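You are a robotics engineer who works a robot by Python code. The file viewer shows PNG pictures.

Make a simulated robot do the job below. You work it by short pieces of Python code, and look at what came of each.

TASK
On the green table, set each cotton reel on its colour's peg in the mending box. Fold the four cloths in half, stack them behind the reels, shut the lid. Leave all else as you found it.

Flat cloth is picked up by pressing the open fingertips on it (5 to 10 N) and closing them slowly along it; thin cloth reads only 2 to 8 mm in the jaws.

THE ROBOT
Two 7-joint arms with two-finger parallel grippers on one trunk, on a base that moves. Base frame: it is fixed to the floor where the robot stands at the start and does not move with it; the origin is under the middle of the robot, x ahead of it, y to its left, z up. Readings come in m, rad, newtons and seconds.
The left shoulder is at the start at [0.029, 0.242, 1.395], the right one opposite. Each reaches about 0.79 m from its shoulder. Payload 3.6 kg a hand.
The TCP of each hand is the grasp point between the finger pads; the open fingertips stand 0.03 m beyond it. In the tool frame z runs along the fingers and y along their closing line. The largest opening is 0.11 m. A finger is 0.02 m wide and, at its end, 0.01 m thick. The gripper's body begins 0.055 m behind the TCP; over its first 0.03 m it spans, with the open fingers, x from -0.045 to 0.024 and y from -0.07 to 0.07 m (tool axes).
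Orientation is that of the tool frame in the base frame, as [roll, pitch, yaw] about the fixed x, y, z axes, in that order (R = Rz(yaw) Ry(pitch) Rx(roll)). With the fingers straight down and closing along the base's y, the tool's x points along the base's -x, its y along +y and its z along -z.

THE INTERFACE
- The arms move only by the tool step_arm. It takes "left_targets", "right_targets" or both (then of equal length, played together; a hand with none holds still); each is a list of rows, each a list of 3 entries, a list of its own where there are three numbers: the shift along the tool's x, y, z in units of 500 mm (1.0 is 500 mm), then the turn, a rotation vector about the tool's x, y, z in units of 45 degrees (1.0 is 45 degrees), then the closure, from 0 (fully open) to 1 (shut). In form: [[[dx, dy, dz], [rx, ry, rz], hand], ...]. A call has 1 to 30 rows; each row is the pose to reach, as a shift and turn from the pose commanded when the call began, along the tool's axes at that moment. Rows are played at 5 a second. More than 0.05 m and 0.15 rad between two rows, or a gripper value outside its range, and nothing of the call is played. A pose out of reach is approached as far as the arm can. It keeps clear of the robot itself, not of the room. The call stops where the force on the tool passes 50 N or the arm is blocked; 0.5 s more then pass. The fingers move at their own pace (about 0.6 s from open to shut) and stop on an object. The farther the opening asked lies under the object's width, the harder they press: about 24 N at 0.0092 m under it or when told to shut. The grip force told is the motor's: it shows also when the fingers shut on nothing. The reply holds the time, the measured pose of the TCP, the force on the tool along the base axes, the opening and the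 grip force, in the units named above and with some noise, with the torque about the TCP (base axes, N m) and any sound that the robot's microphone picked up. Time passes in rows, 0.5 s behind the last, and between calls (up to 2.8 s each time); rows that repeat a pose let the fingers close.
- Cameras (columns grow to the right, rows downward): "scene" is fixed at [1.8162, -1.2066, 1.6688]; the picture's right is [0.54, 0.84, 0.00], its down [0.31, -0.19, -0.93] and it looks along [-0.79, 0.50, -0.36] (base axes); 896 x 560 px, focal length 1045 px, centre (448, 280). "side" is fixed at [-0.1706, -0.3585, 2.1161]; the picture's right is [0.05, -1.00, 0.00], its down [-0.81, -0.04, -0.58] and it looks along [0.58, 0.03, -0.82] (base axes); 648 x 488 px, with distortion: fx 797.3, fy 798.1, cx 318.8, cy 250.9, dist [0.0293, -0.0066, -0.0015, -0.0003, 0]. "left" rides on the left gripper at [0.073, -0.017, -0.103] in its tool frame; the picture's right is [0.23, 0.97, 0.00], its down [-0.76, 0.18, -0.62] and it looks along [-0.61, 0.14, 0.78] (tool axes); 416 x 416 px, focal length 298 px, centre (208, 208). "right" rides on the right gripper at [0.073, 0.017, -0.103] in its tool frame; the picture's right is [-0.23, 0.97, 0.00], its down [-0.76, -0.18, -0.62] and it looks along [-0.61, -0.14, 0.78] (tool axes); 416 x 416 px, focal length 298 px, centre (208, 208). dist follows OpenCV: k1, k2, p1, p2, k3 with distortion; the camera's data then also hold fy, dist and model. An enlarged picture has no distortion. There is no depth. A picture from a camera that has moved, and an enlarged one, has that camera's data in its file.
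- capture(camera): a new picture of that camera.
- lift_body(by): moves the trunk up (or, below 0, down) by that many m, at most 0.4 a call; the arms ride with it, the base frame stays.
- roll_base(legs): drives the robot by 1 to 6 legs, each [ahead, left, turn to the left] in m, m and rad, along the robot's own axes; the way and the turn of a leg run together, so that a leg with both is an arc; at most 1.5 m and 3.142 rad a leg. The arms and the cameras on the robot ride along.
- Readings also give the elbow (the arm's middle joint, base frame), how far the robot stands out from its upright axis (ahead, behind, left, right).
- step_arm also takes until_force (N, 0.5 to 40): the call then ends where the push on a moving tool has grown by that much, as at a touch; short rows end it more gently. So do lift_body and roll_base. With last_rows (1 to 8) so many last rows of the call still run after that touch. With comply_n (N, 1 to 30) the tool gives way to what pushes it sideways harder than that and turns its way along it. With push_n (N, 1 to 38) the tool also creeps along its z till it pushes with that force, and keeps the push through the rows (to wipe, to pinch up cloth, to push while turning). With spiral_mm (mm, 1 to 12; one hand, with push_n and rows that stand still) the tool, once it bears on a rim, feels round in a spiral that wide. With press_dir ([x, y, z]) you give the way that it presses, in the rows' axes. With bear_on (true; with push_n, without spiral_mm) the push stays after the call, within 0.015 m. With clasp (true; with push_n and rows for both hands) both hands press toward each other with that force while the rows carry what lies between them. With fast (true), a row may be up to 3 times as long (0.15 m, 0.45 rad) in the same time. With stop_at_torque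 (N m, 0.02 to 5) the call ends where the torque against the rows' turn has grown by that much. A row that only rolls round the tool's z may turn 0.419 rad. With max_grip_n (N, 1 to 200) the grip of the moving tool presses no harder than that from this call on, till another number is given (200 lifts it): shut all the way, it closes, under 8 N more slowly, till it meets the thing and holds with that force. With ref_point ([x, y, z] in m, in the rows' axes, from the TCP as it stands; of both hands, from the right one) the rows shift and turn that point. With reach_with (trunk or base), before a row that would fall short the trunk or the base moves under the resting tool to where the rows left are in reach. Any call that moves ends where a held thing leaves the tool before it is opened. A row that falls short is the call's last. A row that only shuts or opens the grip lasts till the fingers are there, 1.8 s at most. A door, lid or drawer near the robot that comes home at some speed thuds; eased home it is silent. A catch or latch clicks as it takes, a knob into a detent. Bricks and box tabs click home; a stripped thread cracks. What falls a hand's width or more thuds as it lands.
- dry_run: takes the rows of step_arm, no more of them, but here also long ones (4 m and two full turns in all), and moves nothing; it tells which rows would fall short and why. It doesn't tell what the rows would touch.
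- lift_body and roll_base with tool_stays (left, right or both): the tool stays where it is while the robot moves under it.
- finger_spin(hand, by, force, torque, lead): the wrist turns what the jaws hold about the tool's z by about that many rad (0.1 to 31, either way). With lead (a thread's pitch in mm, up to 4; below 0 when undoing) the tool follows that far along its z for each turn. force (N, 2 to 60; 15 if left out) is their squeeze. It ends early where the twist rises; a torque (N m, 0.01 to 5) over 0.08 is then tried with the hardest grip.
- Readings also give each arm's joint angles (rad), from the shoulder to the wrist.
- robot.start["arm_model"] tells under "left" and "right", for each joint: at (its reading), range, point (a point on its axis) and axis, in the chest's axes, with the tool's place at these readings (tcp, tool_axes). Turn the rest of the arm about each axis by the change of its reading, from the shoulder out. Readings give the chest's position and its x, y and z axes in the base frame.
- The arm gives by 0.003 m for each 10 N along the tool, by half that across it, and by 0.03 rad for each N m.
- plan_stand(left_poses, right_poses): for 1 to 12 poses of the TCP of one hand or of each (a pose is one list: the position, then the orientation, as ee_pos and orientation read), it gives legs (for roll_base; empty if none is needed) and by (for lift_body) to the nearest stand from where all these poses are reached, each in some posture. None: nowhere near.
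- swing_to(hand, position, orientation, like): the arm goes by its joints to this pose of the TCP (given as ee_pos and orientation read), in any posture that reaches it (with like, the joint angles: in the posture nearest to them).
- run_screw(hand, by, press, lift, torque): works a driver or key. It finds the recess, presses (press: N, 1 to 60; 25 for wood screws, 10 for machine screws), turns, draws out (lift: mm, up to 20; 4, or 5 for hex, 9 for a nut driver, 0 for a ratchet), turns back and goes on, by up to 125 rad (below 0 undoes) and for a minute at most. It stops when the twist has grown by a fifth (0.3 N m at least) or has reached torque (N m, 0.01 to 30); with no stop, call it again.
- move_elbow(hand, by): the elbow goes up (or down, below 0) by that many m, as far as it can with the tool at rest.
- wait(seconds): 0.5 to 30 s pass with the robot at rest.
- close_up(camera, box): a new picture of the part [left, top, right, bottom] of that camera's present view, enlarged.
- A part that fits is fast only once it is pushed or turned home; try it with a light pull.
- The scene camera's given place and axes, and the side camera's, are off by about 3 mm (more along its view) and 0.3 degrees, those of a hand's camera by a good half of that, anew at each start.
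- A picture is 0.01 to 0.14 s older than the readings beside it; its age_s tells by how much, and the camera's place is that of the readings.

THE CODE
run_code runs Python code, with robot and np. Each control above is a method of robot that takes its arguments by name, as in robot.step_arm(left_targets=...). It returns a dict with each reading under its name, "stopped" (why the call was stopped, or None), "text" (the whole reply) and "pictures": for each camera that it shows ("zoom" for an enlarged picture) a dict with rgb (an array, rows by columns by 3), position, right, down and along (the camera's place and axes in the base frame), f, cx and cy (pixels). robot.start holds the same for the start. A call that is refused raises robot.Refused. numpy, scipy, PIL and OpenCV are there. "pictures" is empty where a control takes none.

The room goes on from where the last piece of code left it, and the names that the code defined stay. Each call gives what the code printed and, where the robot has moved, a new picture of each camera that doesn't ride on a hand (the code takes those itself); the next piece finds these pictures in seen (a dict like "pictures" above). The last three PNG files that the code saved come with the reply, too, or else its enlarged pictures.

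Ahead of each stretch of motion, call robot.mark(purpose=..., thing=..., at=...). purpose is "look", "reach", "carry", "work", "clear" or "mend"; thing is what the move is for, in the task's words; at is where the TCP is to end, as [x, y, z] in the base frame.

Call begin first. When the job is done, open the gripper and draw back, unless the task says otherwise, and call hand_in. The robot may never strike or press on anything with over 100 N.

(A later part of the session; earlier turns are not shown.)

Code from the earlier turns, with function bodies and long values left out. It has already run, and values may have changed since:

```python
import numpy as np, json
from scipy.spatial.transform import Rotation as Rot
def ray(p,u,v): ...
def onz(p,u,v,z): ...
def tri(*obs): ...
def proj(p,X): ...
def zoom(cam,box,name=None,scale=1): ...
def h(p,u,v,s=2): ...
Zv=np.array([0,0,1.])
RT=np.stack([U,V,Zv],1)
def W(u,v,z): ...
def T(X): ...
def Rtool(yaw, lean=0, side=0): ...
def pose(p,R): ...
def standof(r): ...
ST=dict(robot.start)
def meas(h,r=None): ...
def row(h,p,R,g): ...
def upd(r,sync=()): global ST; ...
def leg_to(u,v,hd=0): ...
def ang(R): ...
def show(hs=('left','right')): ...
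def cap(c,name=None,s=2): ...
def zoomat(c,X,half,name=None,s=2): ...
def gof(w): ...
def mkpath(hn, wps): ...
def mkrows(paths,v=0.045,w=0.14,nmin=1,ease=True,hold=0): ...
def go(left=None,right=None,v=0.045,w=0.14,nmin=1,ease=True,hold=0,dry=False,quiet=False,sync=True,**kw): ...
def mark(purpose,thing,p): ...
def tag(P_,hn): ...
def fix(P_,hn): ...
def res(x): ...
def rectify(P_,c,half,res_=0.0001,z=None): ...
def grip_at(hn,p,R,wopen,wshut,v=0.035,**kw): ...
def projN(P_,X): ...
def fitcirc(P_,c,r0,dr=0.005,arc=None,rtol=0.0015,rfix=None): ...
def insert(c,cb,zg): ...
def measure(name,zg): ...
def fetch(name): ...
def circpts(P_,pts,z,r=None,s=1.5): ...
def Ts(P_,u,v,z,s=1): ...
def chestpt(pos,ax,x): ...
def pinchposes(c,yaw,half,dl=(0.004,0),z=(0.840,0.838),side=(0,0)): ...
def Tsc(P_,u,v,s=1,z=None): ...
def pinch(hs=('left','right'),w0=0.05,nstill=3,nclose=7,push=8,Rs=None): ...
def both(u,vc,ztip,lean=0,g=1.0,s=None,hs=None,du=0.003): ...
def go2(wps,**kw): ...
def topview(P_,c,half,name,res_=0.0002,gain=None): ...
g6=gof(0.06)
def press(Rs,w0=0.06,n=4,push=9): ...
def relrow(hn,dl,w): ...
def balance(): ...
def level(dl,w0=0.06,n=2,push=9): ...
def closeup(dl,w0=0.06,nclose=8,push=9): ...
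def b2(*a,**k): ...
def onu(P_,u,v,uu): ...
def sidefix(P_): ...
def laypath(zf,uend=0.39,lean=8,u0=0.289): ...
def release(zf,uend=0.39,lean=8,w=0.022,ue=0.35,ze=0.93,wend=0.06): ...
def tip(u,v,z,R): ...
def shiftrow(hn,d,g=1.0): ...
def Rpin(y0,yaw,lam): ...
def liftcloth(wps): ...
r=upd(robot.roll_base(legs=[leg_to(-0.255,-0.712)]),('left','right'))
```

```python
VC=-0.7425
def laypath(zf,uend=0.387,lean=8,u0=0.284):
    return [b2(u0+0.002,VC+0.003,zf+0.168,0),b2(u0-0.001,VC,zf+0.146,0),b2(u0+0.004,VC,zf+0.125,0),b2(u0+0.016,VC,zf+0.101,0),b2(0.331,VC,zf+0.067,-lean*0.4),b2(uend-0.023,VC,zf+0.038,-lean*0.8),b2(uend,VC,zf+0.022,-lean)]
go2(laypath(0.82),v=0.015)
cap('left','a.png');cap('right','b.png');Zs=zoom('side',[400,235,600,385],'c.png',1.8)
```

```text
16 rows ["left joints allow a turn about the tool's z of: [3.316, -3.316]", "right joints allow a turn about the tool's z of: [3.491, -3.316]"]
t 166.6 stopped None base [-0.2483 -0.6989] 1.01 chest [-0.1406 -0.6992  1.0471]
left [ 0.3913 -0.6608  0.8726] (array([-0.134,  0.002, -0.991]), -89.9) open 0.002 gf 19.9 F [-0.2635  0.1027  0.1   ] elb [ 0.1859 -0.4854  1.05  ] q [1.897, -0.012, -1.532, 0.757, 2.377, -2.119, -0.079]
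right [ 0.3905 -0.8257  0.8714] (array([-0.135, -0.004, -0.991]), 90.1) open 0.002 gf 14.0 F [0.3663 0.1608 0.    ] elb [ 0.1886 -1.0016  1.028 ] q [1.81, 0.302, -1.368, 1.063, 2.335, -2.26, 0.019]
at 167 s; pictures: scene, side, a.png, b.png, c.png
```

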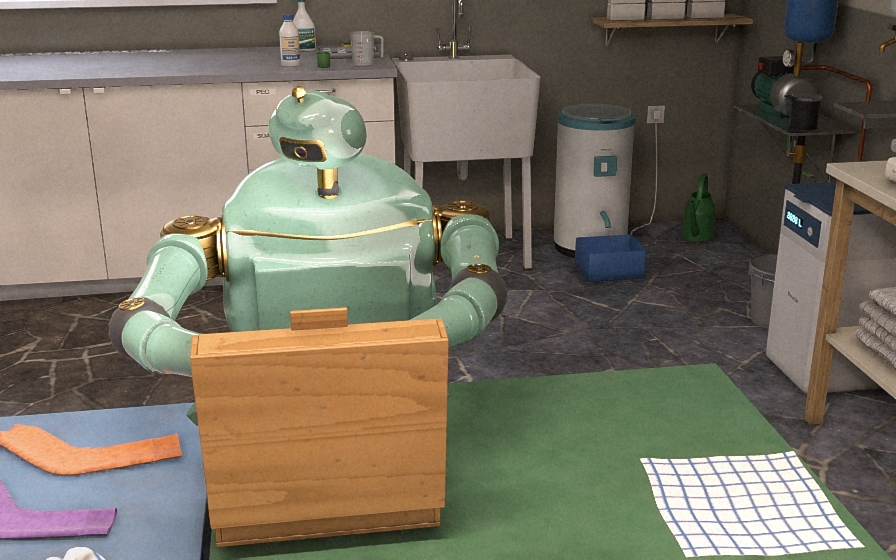

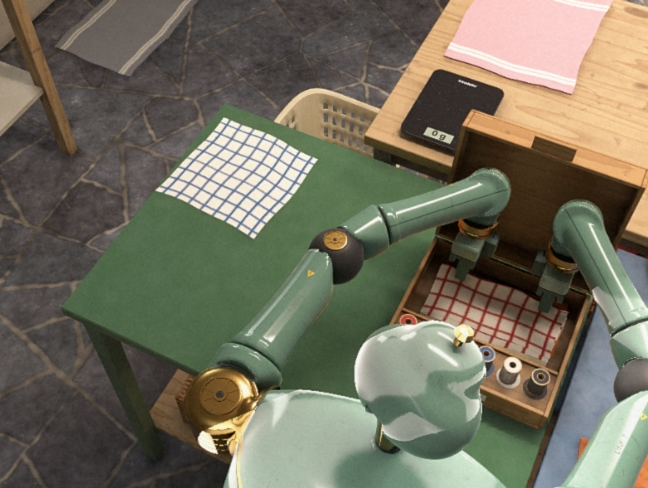

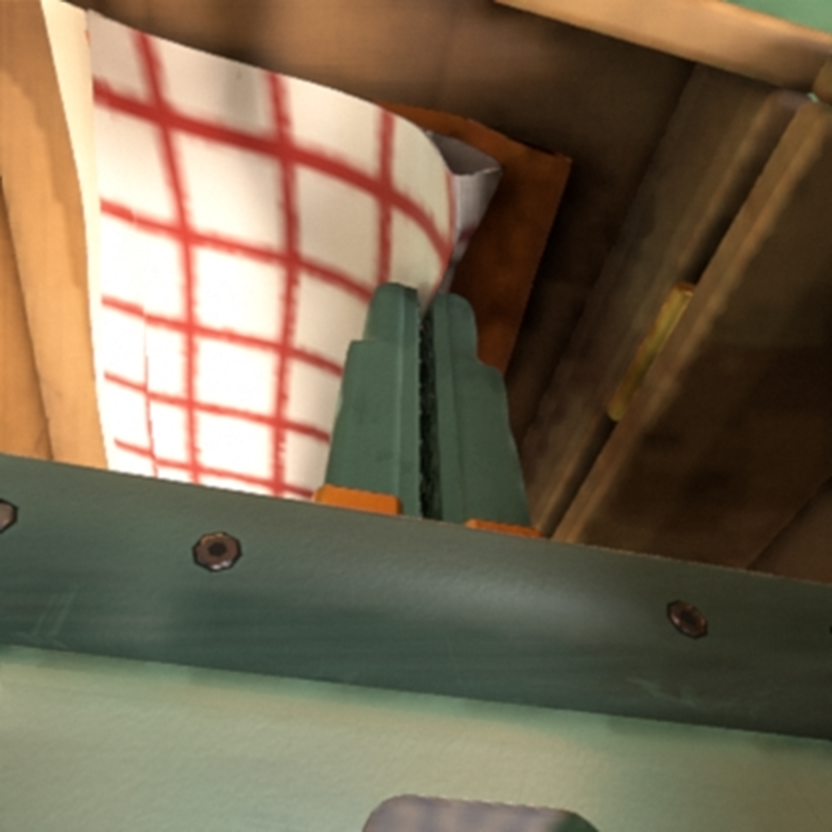

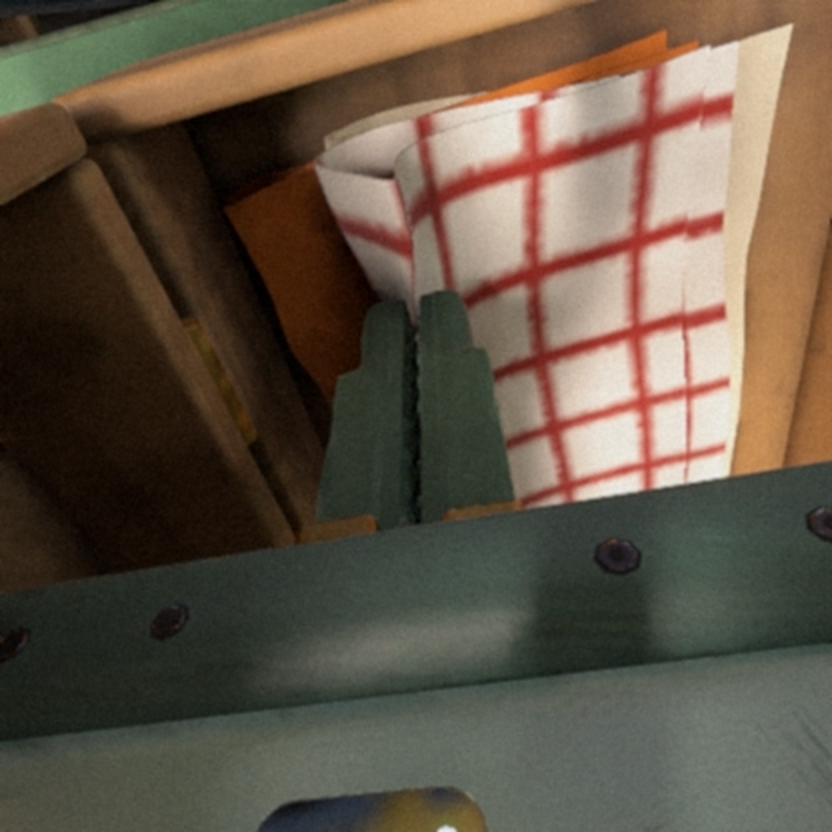

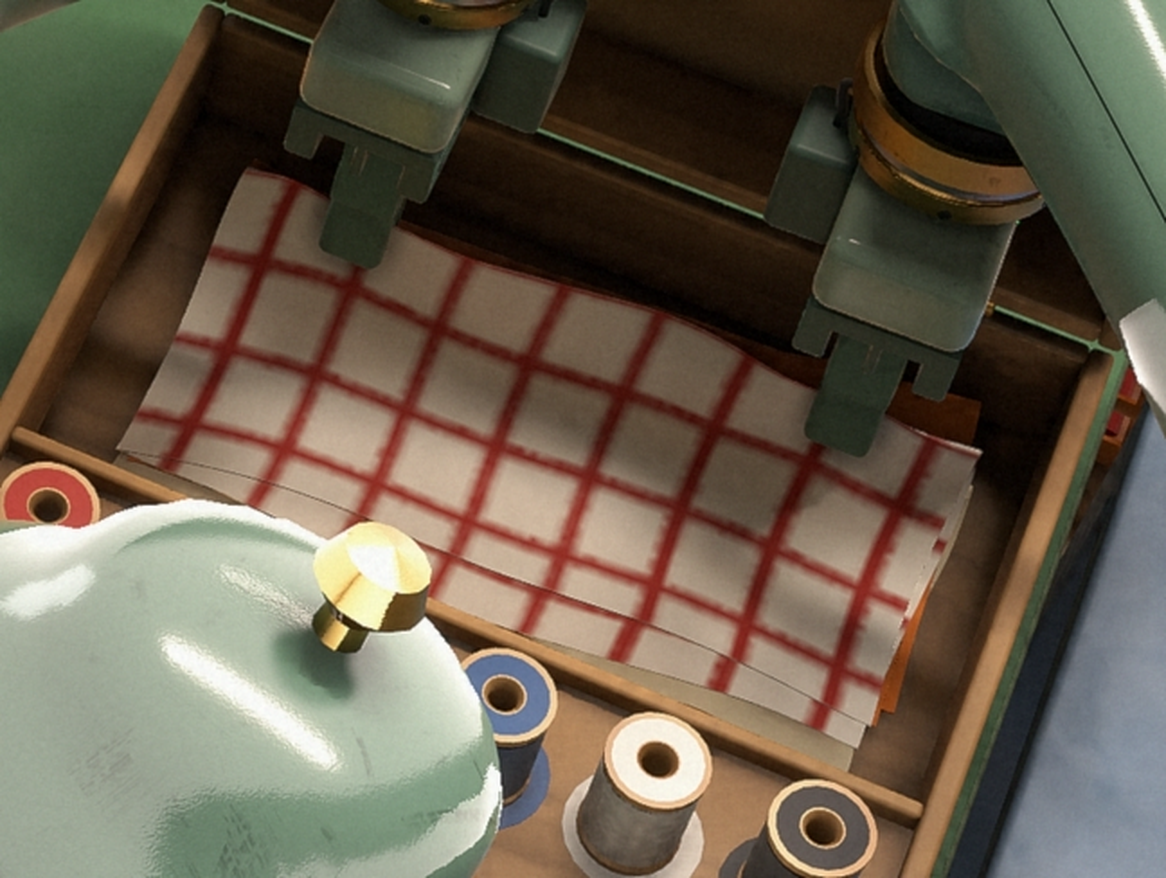

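```python
mark('clear','red checked cloth',W(0.36,-0.825,0.95))
release(0.825,uend=0.387,ze=0.92,wend=0.06,ue=0.36)
Lb=fix(cap('left','a.png'),'left');Rb=fix(cap('right','b.png'),'right');Zs=sidefix(zoom('side',[400,235,600,385],'c.png',1.8))
```

```text
["left joints allow a turn about the tool's z of: [3.665, -3.316]", "right joints allow a turn about the tool's z of: [3.491, -3.665]"]
t 168.7 stopped None base [-0.2483 -0.6989] 1.01 chest [-0.1405 -0.6992  1.047 ]
left [ 0.3616 -0.6594  0.9513] (array([-0.006, -0.   , -1.   ]), -89.9) open 0.0597 gf 0.0 F [0. 0. 0.] elb [ 0.1818 -0.4368  1.0968] q [2.047, 0.143, -1.513, 1.134, 2.431, -2.129, 0.157]
right [ 0.3606 -0.8258  0.9506] (array([-0.004,  0.007, -1.   ]), 89.8) open 0.0597 gf 0.1 F [ 0.498   0.1094 -0.1   ] elb [ 0.177  -1.0405  1.073 ] q [1.963, 0.431, -1.384, 1.367, 2.429, -2.264, 0.215]
at 169 s; pictures: scene, side, a.png, b.png, c.png
```

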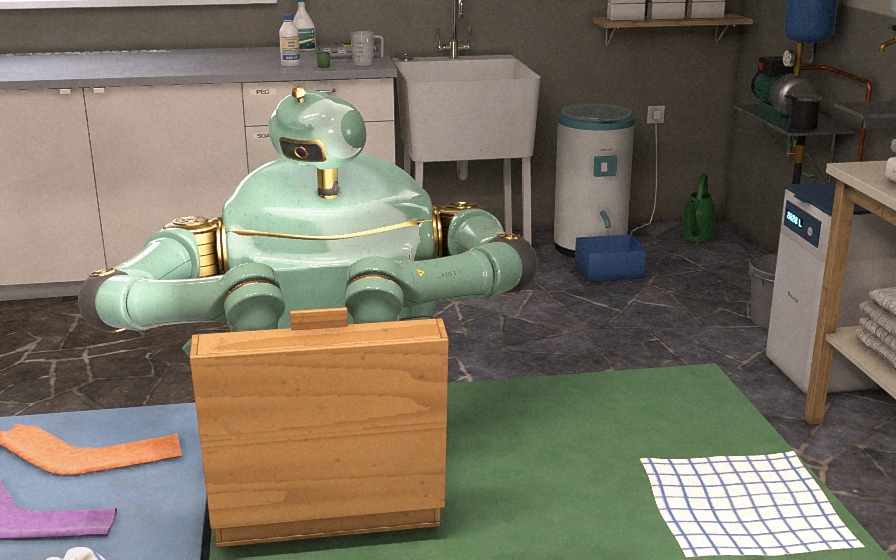

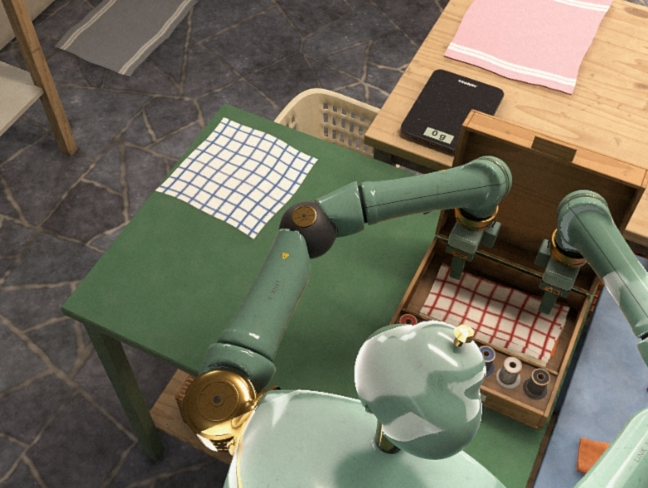

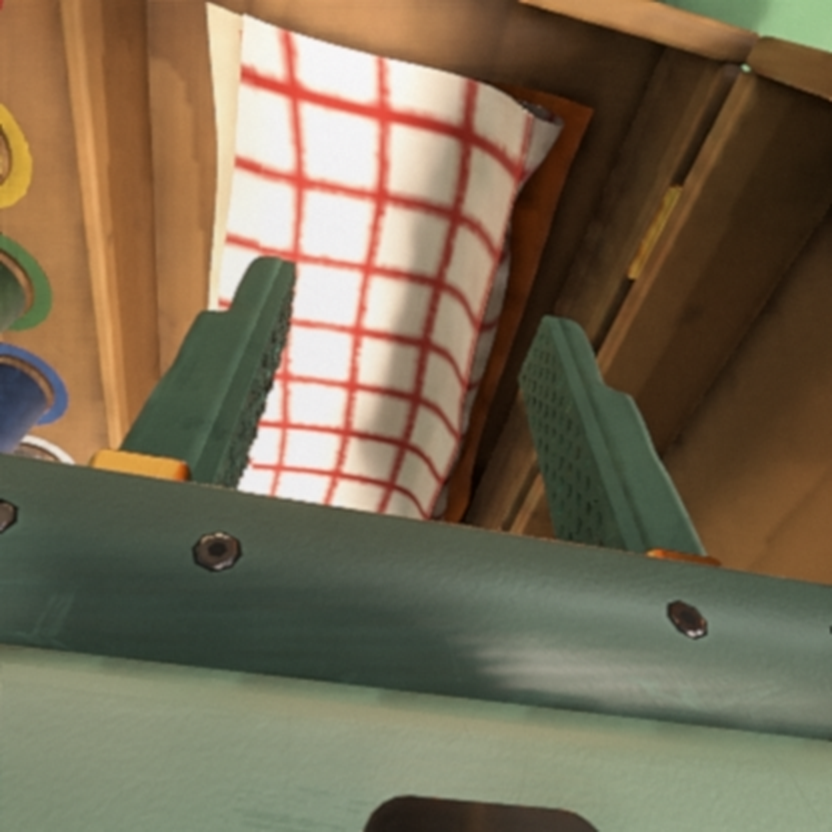

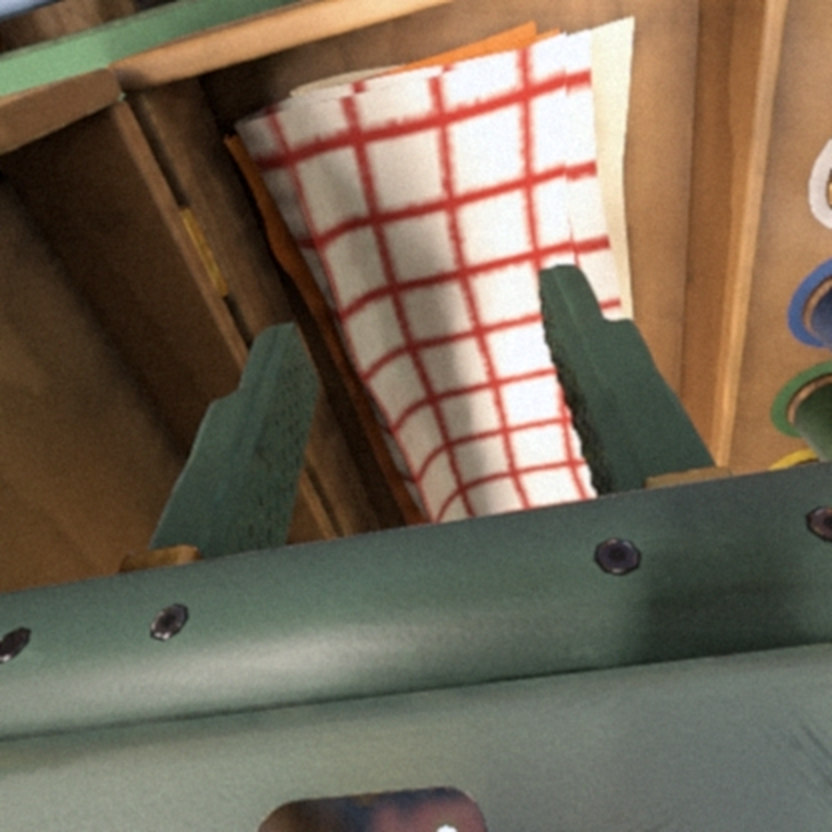

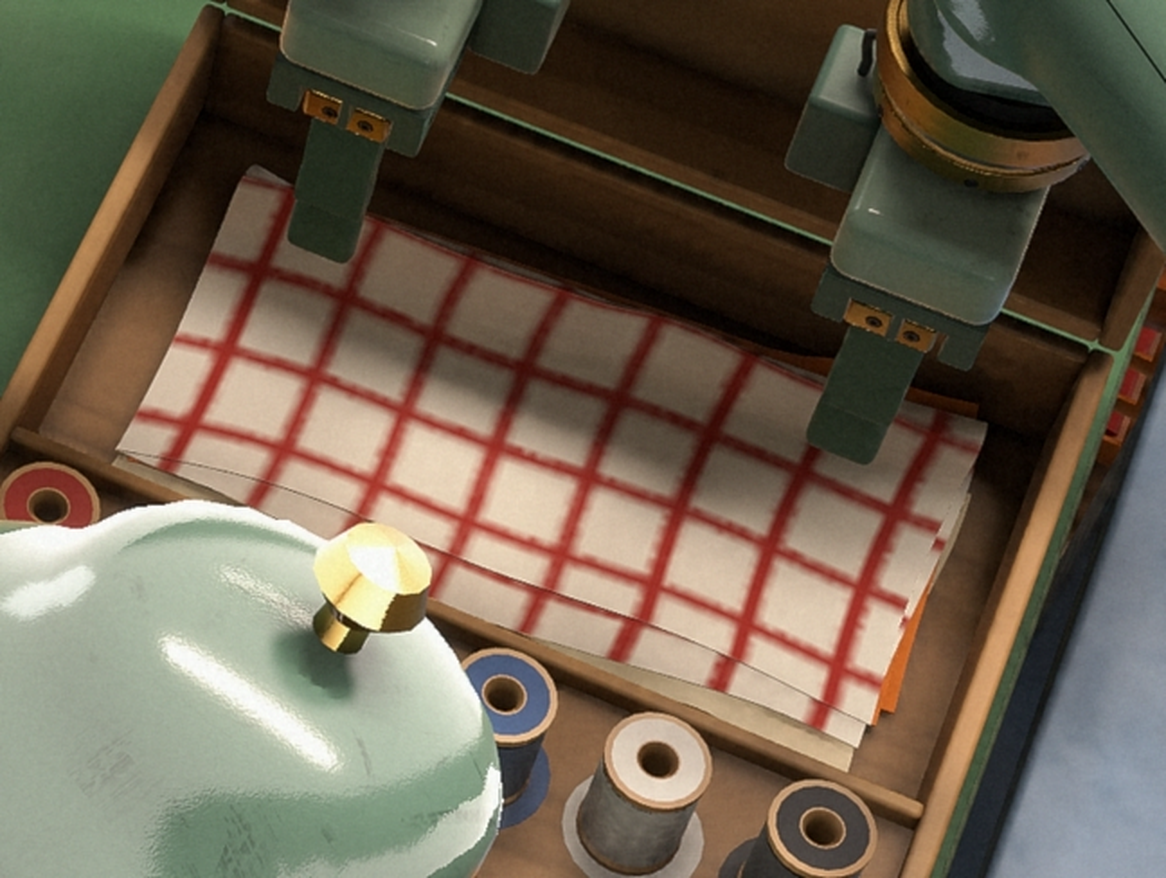

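```python
La=fix(zoom('left',[190,30,330,270],'a.png',2),'left');Ra=fix(zoom('right',[90,30,260,270],'b.png',2),'right')
for nm,P_,a,b in (('L crest line3',Lb,(480,330),(470,258)),('L crest line4',Lb,(467,390),(562,288)),('L end crest',Lb,(530,115),(243,178)),('L end',Lb,(562,122),(252,166)),('R end',Rb,(233,125),(986,423)),('R crest 3',Rb,(342,318),(750,356)),('R crest 4',Rb,(364,380),(657,317)),('R corner',Rb,(590,31),(857,748)),('L corner',Lb,(243,15),(117,449))):
    X,e=tri((P_,a[0]/2,a[1]/2),(Zs,b[0]/1.8,b[1]/1.8));print(nm,T(X),np.round(e,4))
```

```text
L crest line3 [ 0.3932 -0.6985  0.8451] [0.0014 0.0014]
L crest line4 [ 0.3966 -0.729   0.8438] [0.0015 0.0015]
L end crest [ 0.3863 -0.6205  0.8475] [0. 0.]
L end [ 0.3986 -0.6208  0.8391] [0.0008 0.0008]
R end [ 0.4166 -0.8668  0.83  ] [0.0001 0.0001]
R crest 3 [ 0.4006 -0.7909  0.8395] [0.0002 0.0002]
R crest 4 [ 0.4006 -0.7594  0.8403] [0. 0.]
R corner [ 0.2923 -0.8648  0.8186] [0.0006 0.0006]
L corner [ 0.2902 -0.6188  0.8167] [0.0001 0.0001]
at 169 s; pictures: a.png, b.png
```

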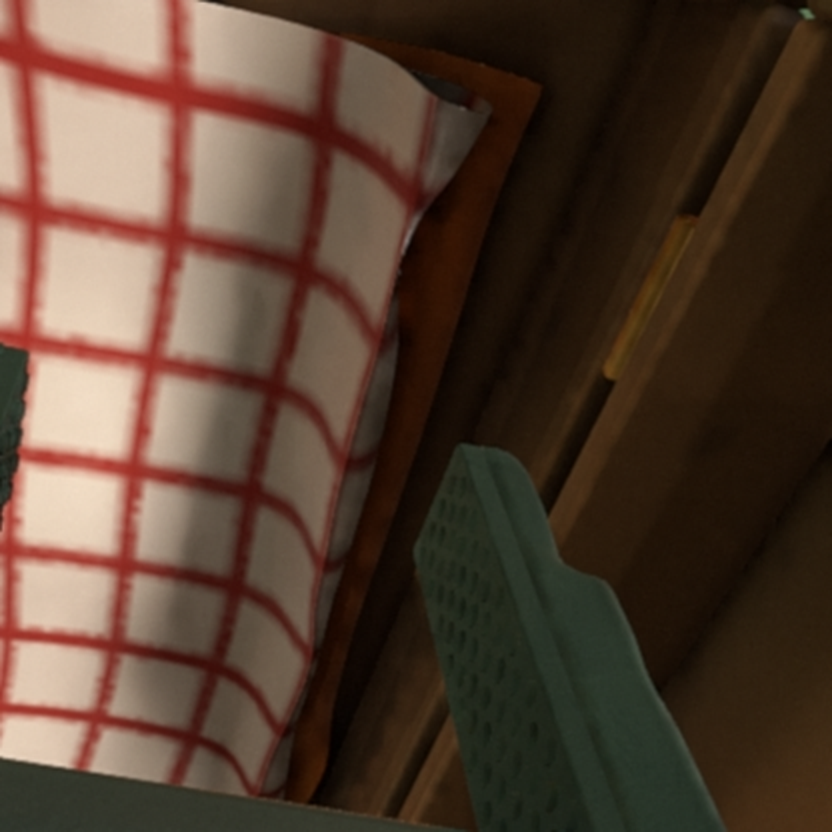

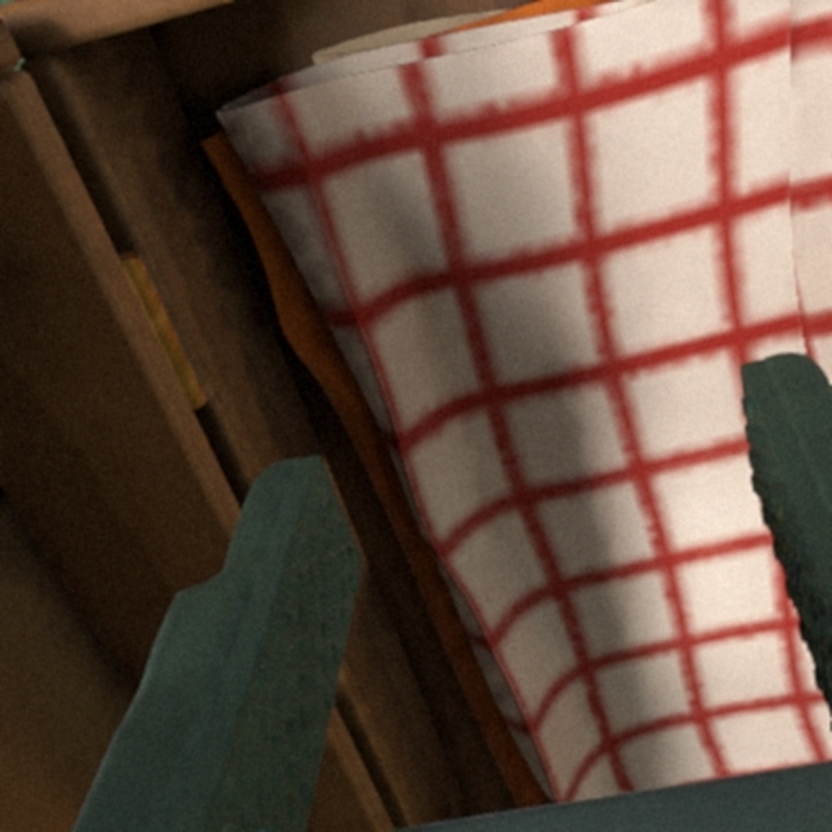

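```python
mark('reach','blue checked cloth',W(0.422,-0.217,0.836))
r=upd(robot.roll_base(legs=[leg_to(-0.243,-0.15)]),('left','right'));print(r['text'].split('chest axes')[1]);show()
Lb=fix(cap('left'),'left');Rb=fix(cap('right'),'right')
topview(Lb,W(0.43,-0.13,0.804),0.16,'a.png',res_=0.00035)
topview(Rb,W(0.43,-0.15,0.803),0.16,'b.png',res_=0.00035)
```

```text
: [[0.8738, -0.3828, -0.2999], [0.4011, 0.916, -0.0003], [0.2749, -0.12, 0.954]]
t 172.0 stopped None base [-0.2418 -0.1616] 0.09 chest [-0.1344 -0.1611  1.0473]
left [ 0.3685 -0.1281  0.9512] (array([-0.007, -0.002, -1.   ]), -90.7) open 0.0597 gf 0.2 F [-0.029   0.3149 -0.3   ] elb [0.1914 0.096  1.0968] q [2.047, 0.141, -1.513, 1.131, 2.433, -2.131, 0.155]
right [ 0.365  -0.2945  0.9508] (array([-0.005,  0.007, -1.   ]), 89.0) open 0.0597 gf 0.0 F [ 0.3663  0.1608 -0.1   ] elb [ 0.1773 -0.5064  1.073 ] q [1.963, 0.429, -1.384, 1.365, 2.431, -2.265, 0.215]
at 172 s; pictures: scene, side, a.png, b.png
```

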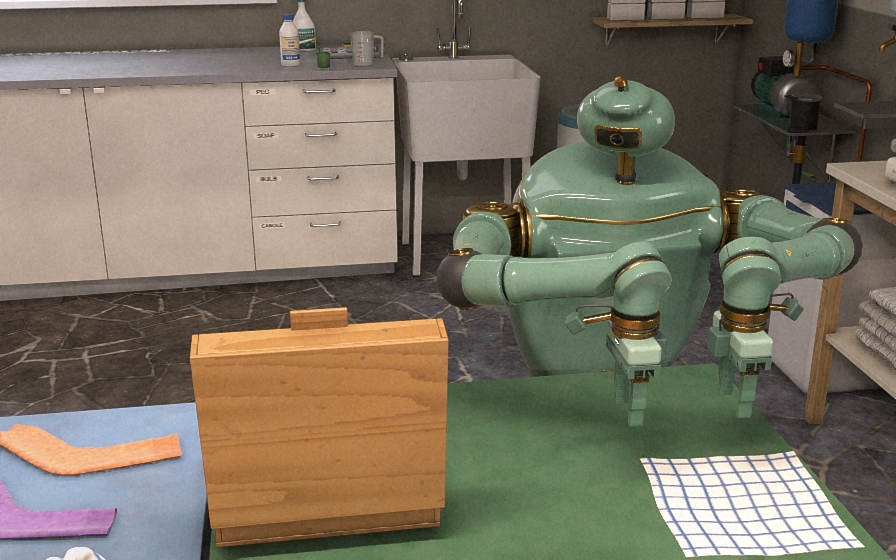

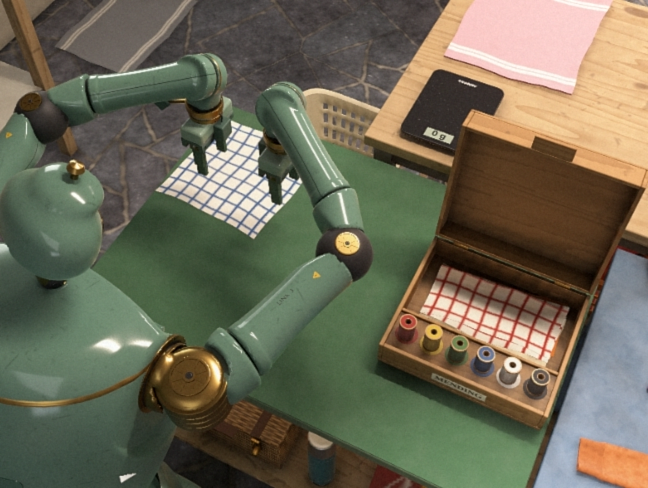

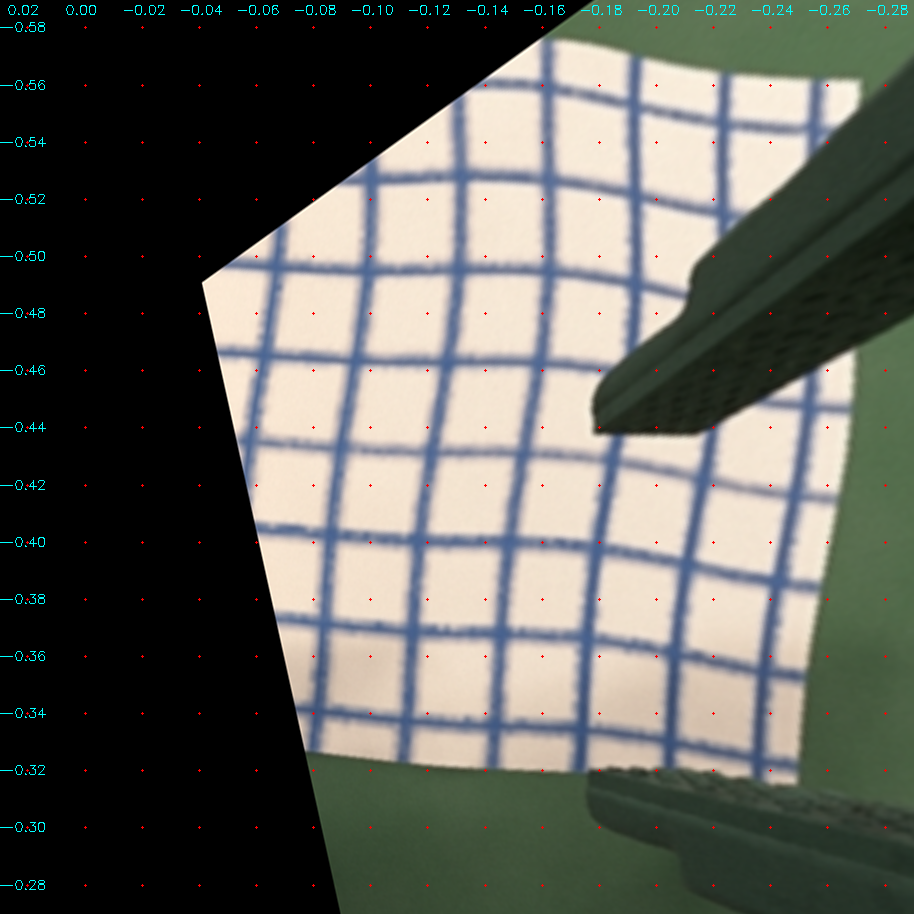

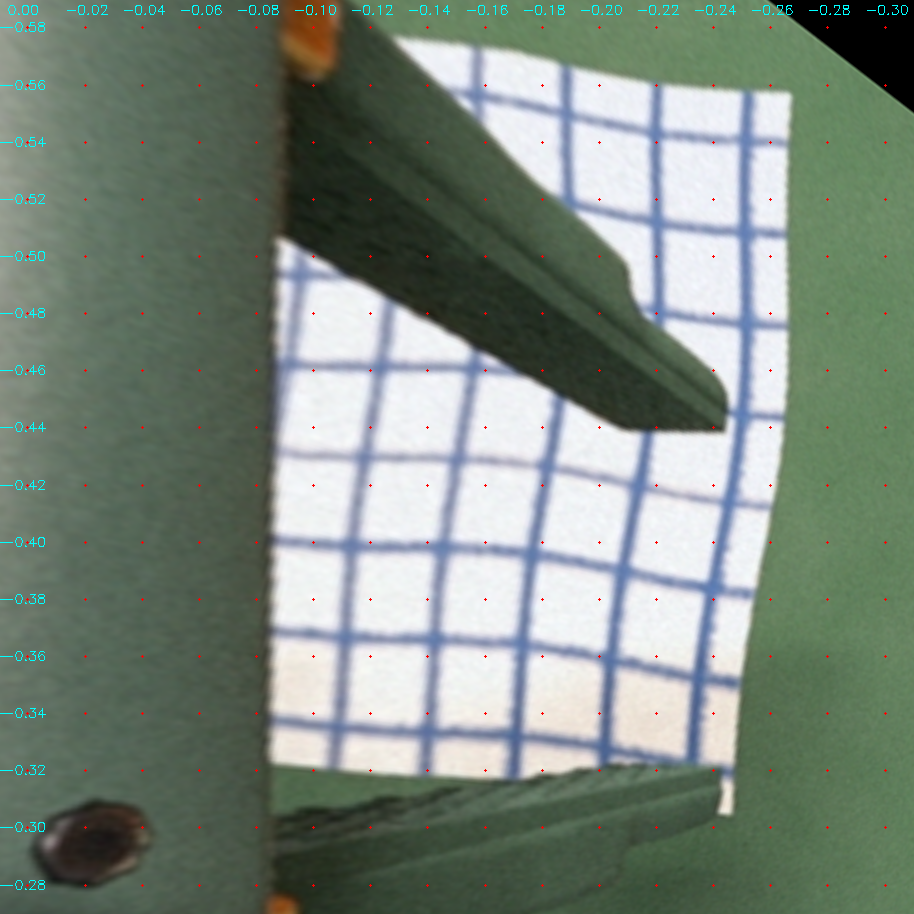

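```python
Rl_,Rr_=Rpin(-90,-5.5,0.006),Rpin(90,-6.5,-0.014)
pl,pr=W(0.4395,-0.0535,0.839),W(0.4235,-0.2175,0.837)
wl=[(W(0.425,-0.068,0.90),Rl_,g6),(pl+0.022*Zv,Rl_,g6),(pl,Rl_,g6)];wr=[(W(0.412,-0.232,0.90),Rr_,g6),(pr+0.022*Zv,Rr_,g6),(pr,Rr_,g6)]
go(wl,wr,v=0.03,dry=True)
go(wl,wr,v=0.03)
TQ0={hn:np.array(ST[hn+'_ft_torque']) for hn in('left','right')};F0={hn:np.array(ST[hn+'_wrist_force']) for hn in('left','right')}
mark('work','blue checked cloth',W(0.4235,-0.2175,0.833))
bal=press({'left':Rl_,'right':Rr_})
Lb=fix(cap('left'),'left');Rb=fix(cap('right'),'right')
topview(Lb,W(0.44,-0.07,0.804),0.1,'a.png',res_=0.00025)
topview(Rb,W(0.425,-0.20,0.803),0.1,'b.png',res_=0.00025)
```

```text
7 rows: every row is in reach
7 rows ["left joints allow a turn about the tool's z of: [2.618, -3.665]", "right joints allow a turn about the tool's z of: [3.316, -2.967]"]
t 174.0 stopped None base [-0.2418 -0.1616] -0.02 chest [-0.1343 -0.1614  1.0473]
left [ 0.4393 -0.0539  0.8381] (array([ 0.005, -0.002, -1.   ]), -95.2) open 0.0597 gf 0.1 F [-0.0402  0.0916  0.2   ] elb [0.195  0.1055 1.0202] q [1.792, 0.171, -1.426, 0.859, 2.066, -1.969, -0.339]
right [ 0.4236 -0.2176  0.8372] (array([-0.012,  0.003, -1.   ]), 83.7) open 0.0597 gf 0.0 F [ 0.2345  0.2122 -0.2   ] elb [ 0.1961 -0.3943  1.0128] q [1.765, 0.065, -1.363, 0.838, 2.04, -2.026, -0.03]
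t 175.1 stopped None base [-0.2418 -0.1616] -0.02 chest [-0.1362 -0.1615  1.0473]
left [ 0.4392 -0.0539  0.835 ] (array([ 0.011,  0.004, -1.   ]), -95.7) open 0.0597 gf 0.0 F [ 3.4125  0.1874 11.8   ] elb [0.1952 0.1032 1.018 ] q [1.784, 0.164, -1.426, 0.848, 2.049, -1.96, -0.356]
right [ 0.4229 -0.2176  0.8334] (array([-0.007,  0.004, -1.   ]), 83.2) open 0.0597 gf 0.0 F [-0.4176 -0.2925  9.3   ] elb [ 0.196  -0.3944  1.0102] q [1.754, 0.065, -1.361, 0.836, 2.023, -2.011, -0.031]
left dF [ 3.4527  0.0959 11.6   ] dT [-0.0563  0.1282  0.01  ] load centre along u -0.02
right dF [-0.6521 -0.5047  9.5   ] dT [ 0.0505 -0.0652  0.01  ] load centre along u 0.0089
at 175 s; pictures: scene, side, a.png, b.png
```

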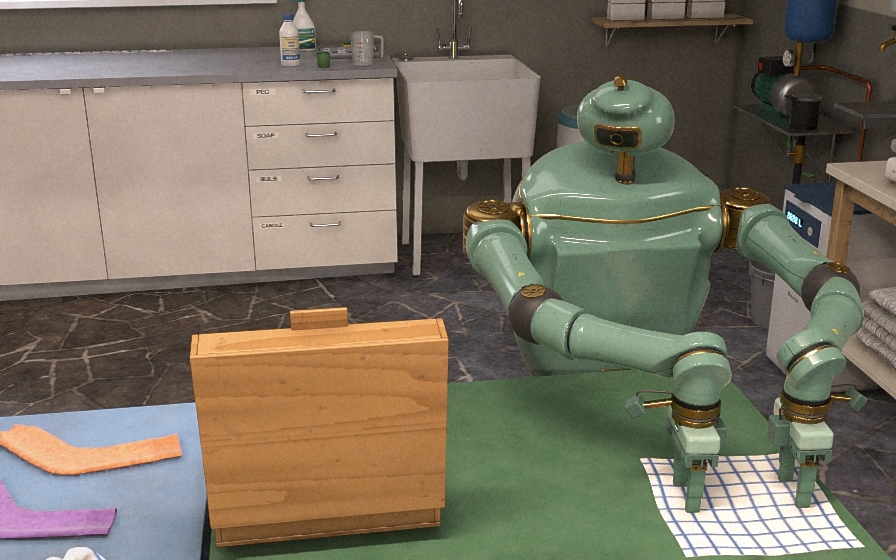

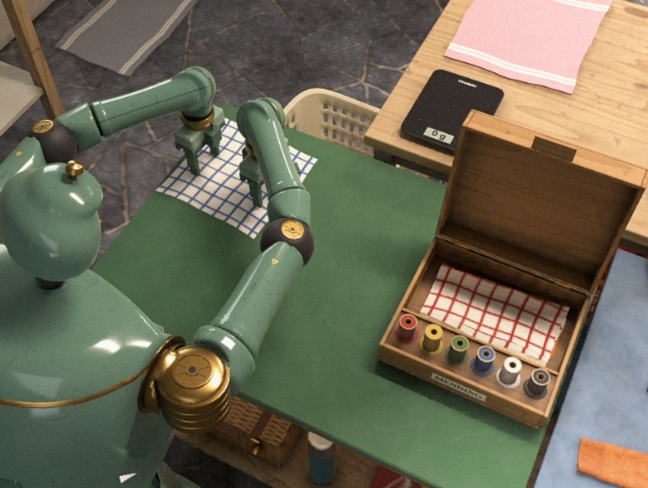

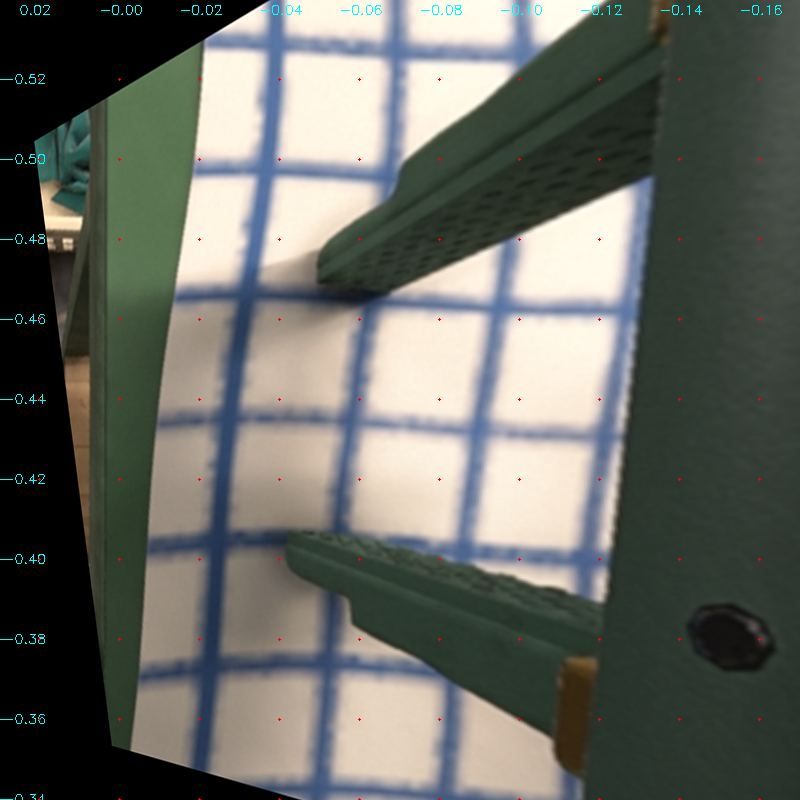

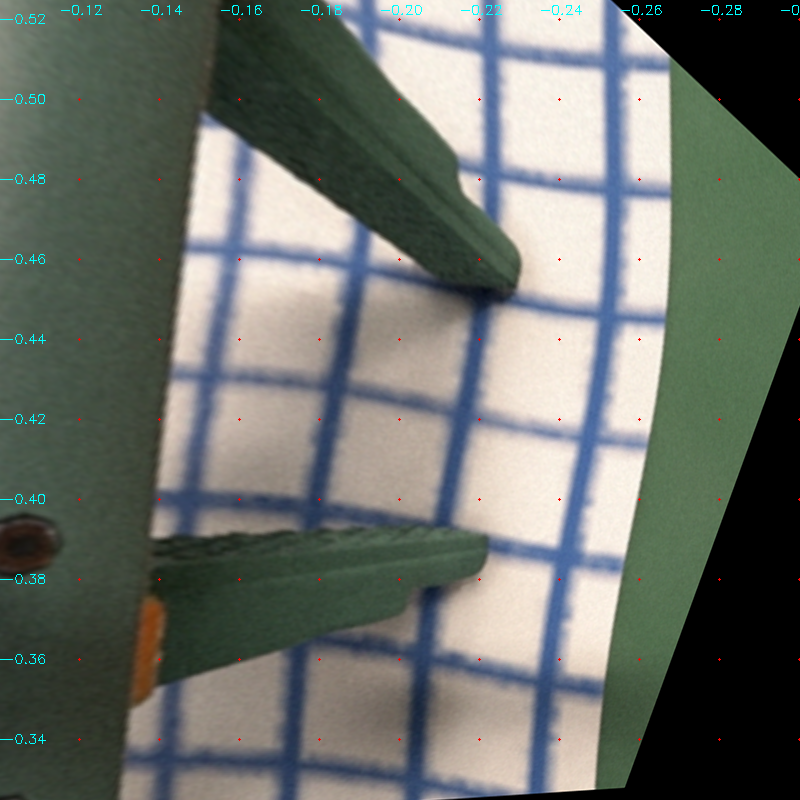

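```python
closeup({'left':-0.007,'right':0.003})
cap('left','a.png');cap('right','b.png');Zq=zoom('scene',[630,410,880,560],'c.png',1.3)
```

```text
t 183.1 stopped None base [-0.2418 -0.1616] -0.02 chest [-0.1359 -0.1613  1.0471]
left [ 0.4391 -0.0545  0.8351] (array([ 0.006,  0.004, -1.   ]), -95.7) open 0.0078 gf 3.5 F [1.5053 0.5516 8.3   ] elb [0.1957 0.1012 1.0181] q [1.784, 0.159, -1.421, 0.84, 2.053, -1.969, -0.353]
right [ 0.423  -0.2174  0.8335] (array([-0.007,  0.004, -1.   ]), 83.2) open 0.0084 gf 2.1 F [ 0.2635 -0.1027  8.8   ] elb [ 0.196  -0.3944  1.0102] q [1.754, 0.065, -1.361, 0.84, 2.023, -2.014, -0.028]
at 183 s; pictures: scene, side, a.png, b.png, c.png
```

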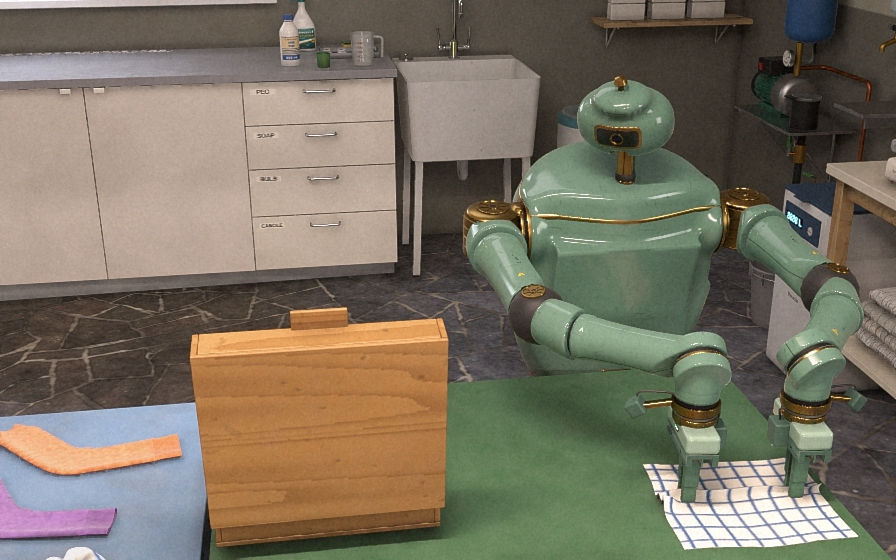

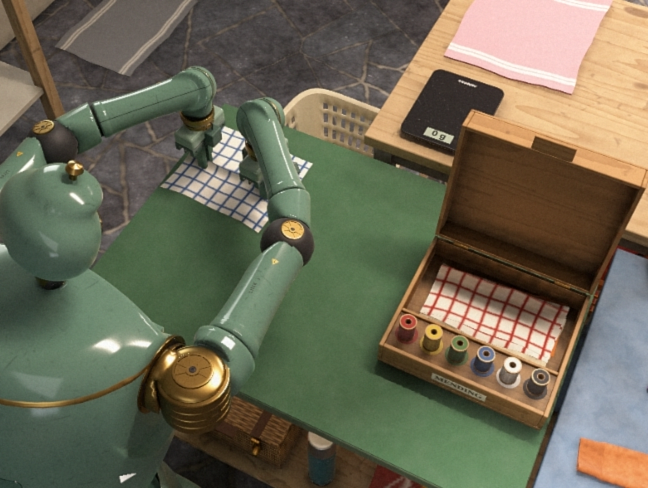

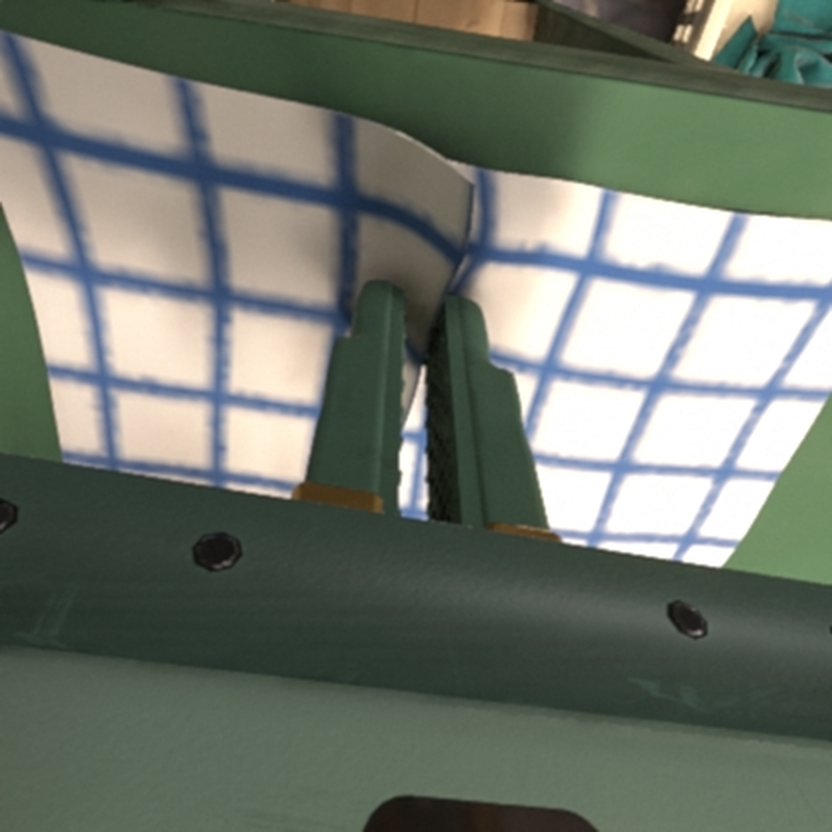

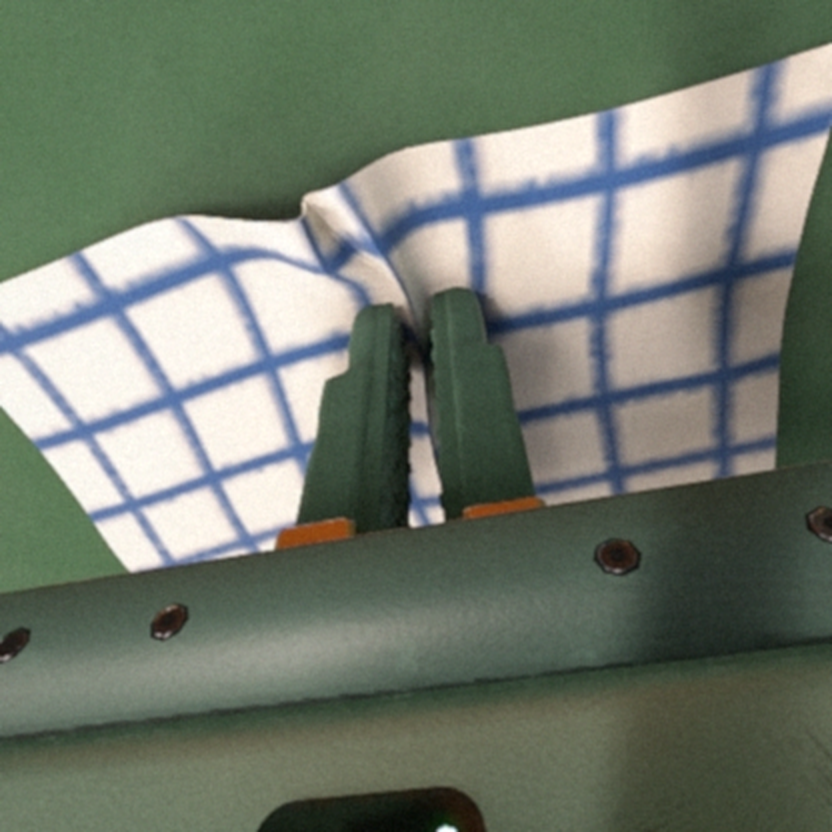

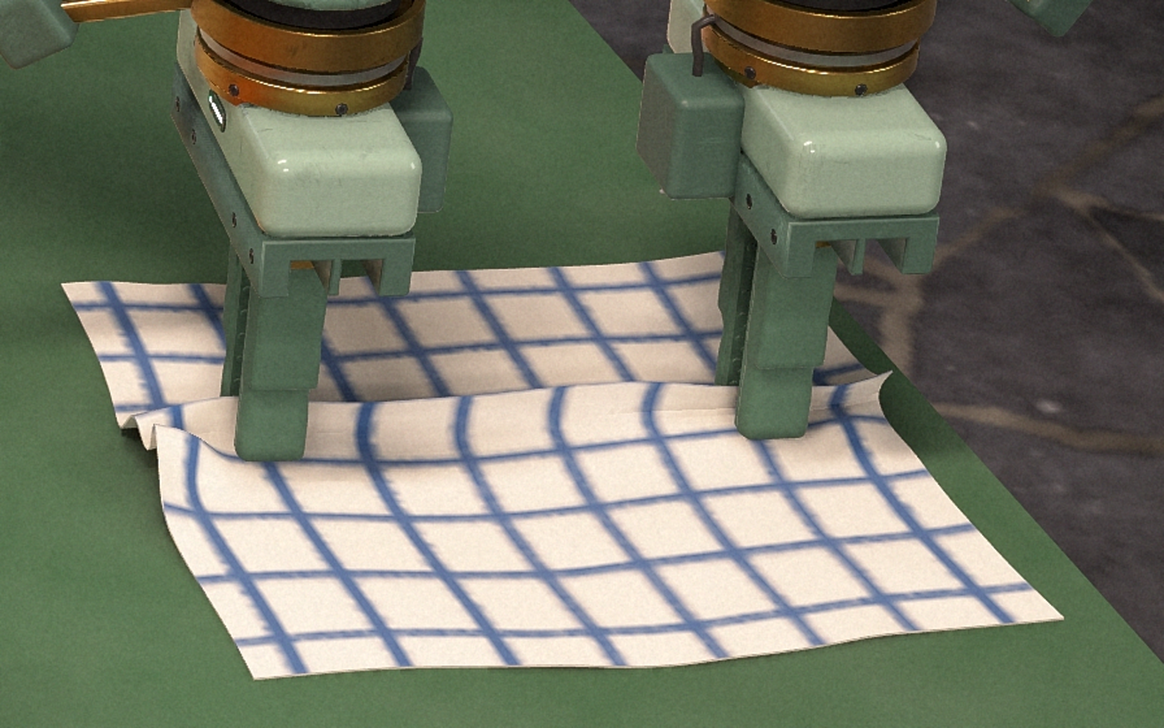

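```python
HS=0.082
r=upd(robot.step_arm(left_targets=[shiftrow('left',0.003*Zv),shiftrow('left',0.005*Zv)],right_targets=[shiftrow('right',0.003*Zv),shiftrow('right',0.005*Zv)]),('left','right'));show()
assert 0.001<ST['left_opening'] and 0.001<ST['right_opening']
def b3(u,vc,ztip,yaw):
    Rz=RT@Rot.from_euler('z',yaw,degrees=True).as_matrix()@RT.T;c=W(u,vc,ztip)
    return [(c+Rz@(p-c),Rz@R,g) for p,R,g in b2(u,vc,ztip)]
mark('work','blue checked cloth',W(0.295,-0.275,1.035))
go2([b3(0.427,-0.136,0.86,-5.5),b3(0.405,-0.142,0.935,-4),b3(0.355,-0.163,0.987,-1.5),b3(0.296,-0.192,1.005,0)],v=0.026)
cap('left','a.png');cap('right','b.png');Zq=zoom('scene',[570,290,830,450],'c.png',1.3)
```

```text
t 184.7 stopped None base [-0.2418 -0.1616] -0.02 chest [-0.1347 -0.1611  1.0471]
left [ 0.4393 -0.054   0.8352] (array([-0.   ,  0.005, -1.   ]), -95.7) open 0.002 gf 17.4 F [-0.7214 -0.0982  0.5   ] elb [0.1956 0.1022 1.0181] q [1.785, 0.161, -1.421, 0.843, 2.058, -1.974, -0.349]
right [ 0.4225 -0.2179  0.8336] (array([-0.009,  0.001, -1.   ]), 83.2) open 0.002 gf 12.8 F [0.7772 1.2149 0.7   ] elb [ 0.1959 -0.3966  1.0098] q [1.756, 0.072, -1.363, 0.852, 2.028, -2.019, -0.017]
12 rows ["left joints allow a turn about the tool's z of: [3.84, -2.967]", "right joints allow a turn about the tool's z of: [3.142, -3.665]"]
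t 187.6 stopped None base [-0.2418 -0.1616] -0.02 chest [-0.1346 -0.1612  1.047 ]
left [ 0.2973 -0.1094  1.0354] (array([ 0.002, -0.   , -1.   ]), -90.3) open 0.002 gf 17.3 F [ 0.2992 -1.1792 -0.1   ] elb [0.1674 0.1412 1.1589] q [2.262, 0.288, -1.524, 1.438, 2.705, -2.208, 0.401]
right [ 0.2974 -0.2748  1.0343] (array([-0.004, -0.002, -1.   ]), 90.1) open 0.002 gf 13.4 F [-0.0022  1.7464 -0.1   ] elb [ 0.1601 -0.514   1.1391] q [2.201, 0.457, -1.438, 1.55, 2.738, -2.342, 0.452]
at 189 s; pictures: scene, side, a.png, b.png, c.png
```

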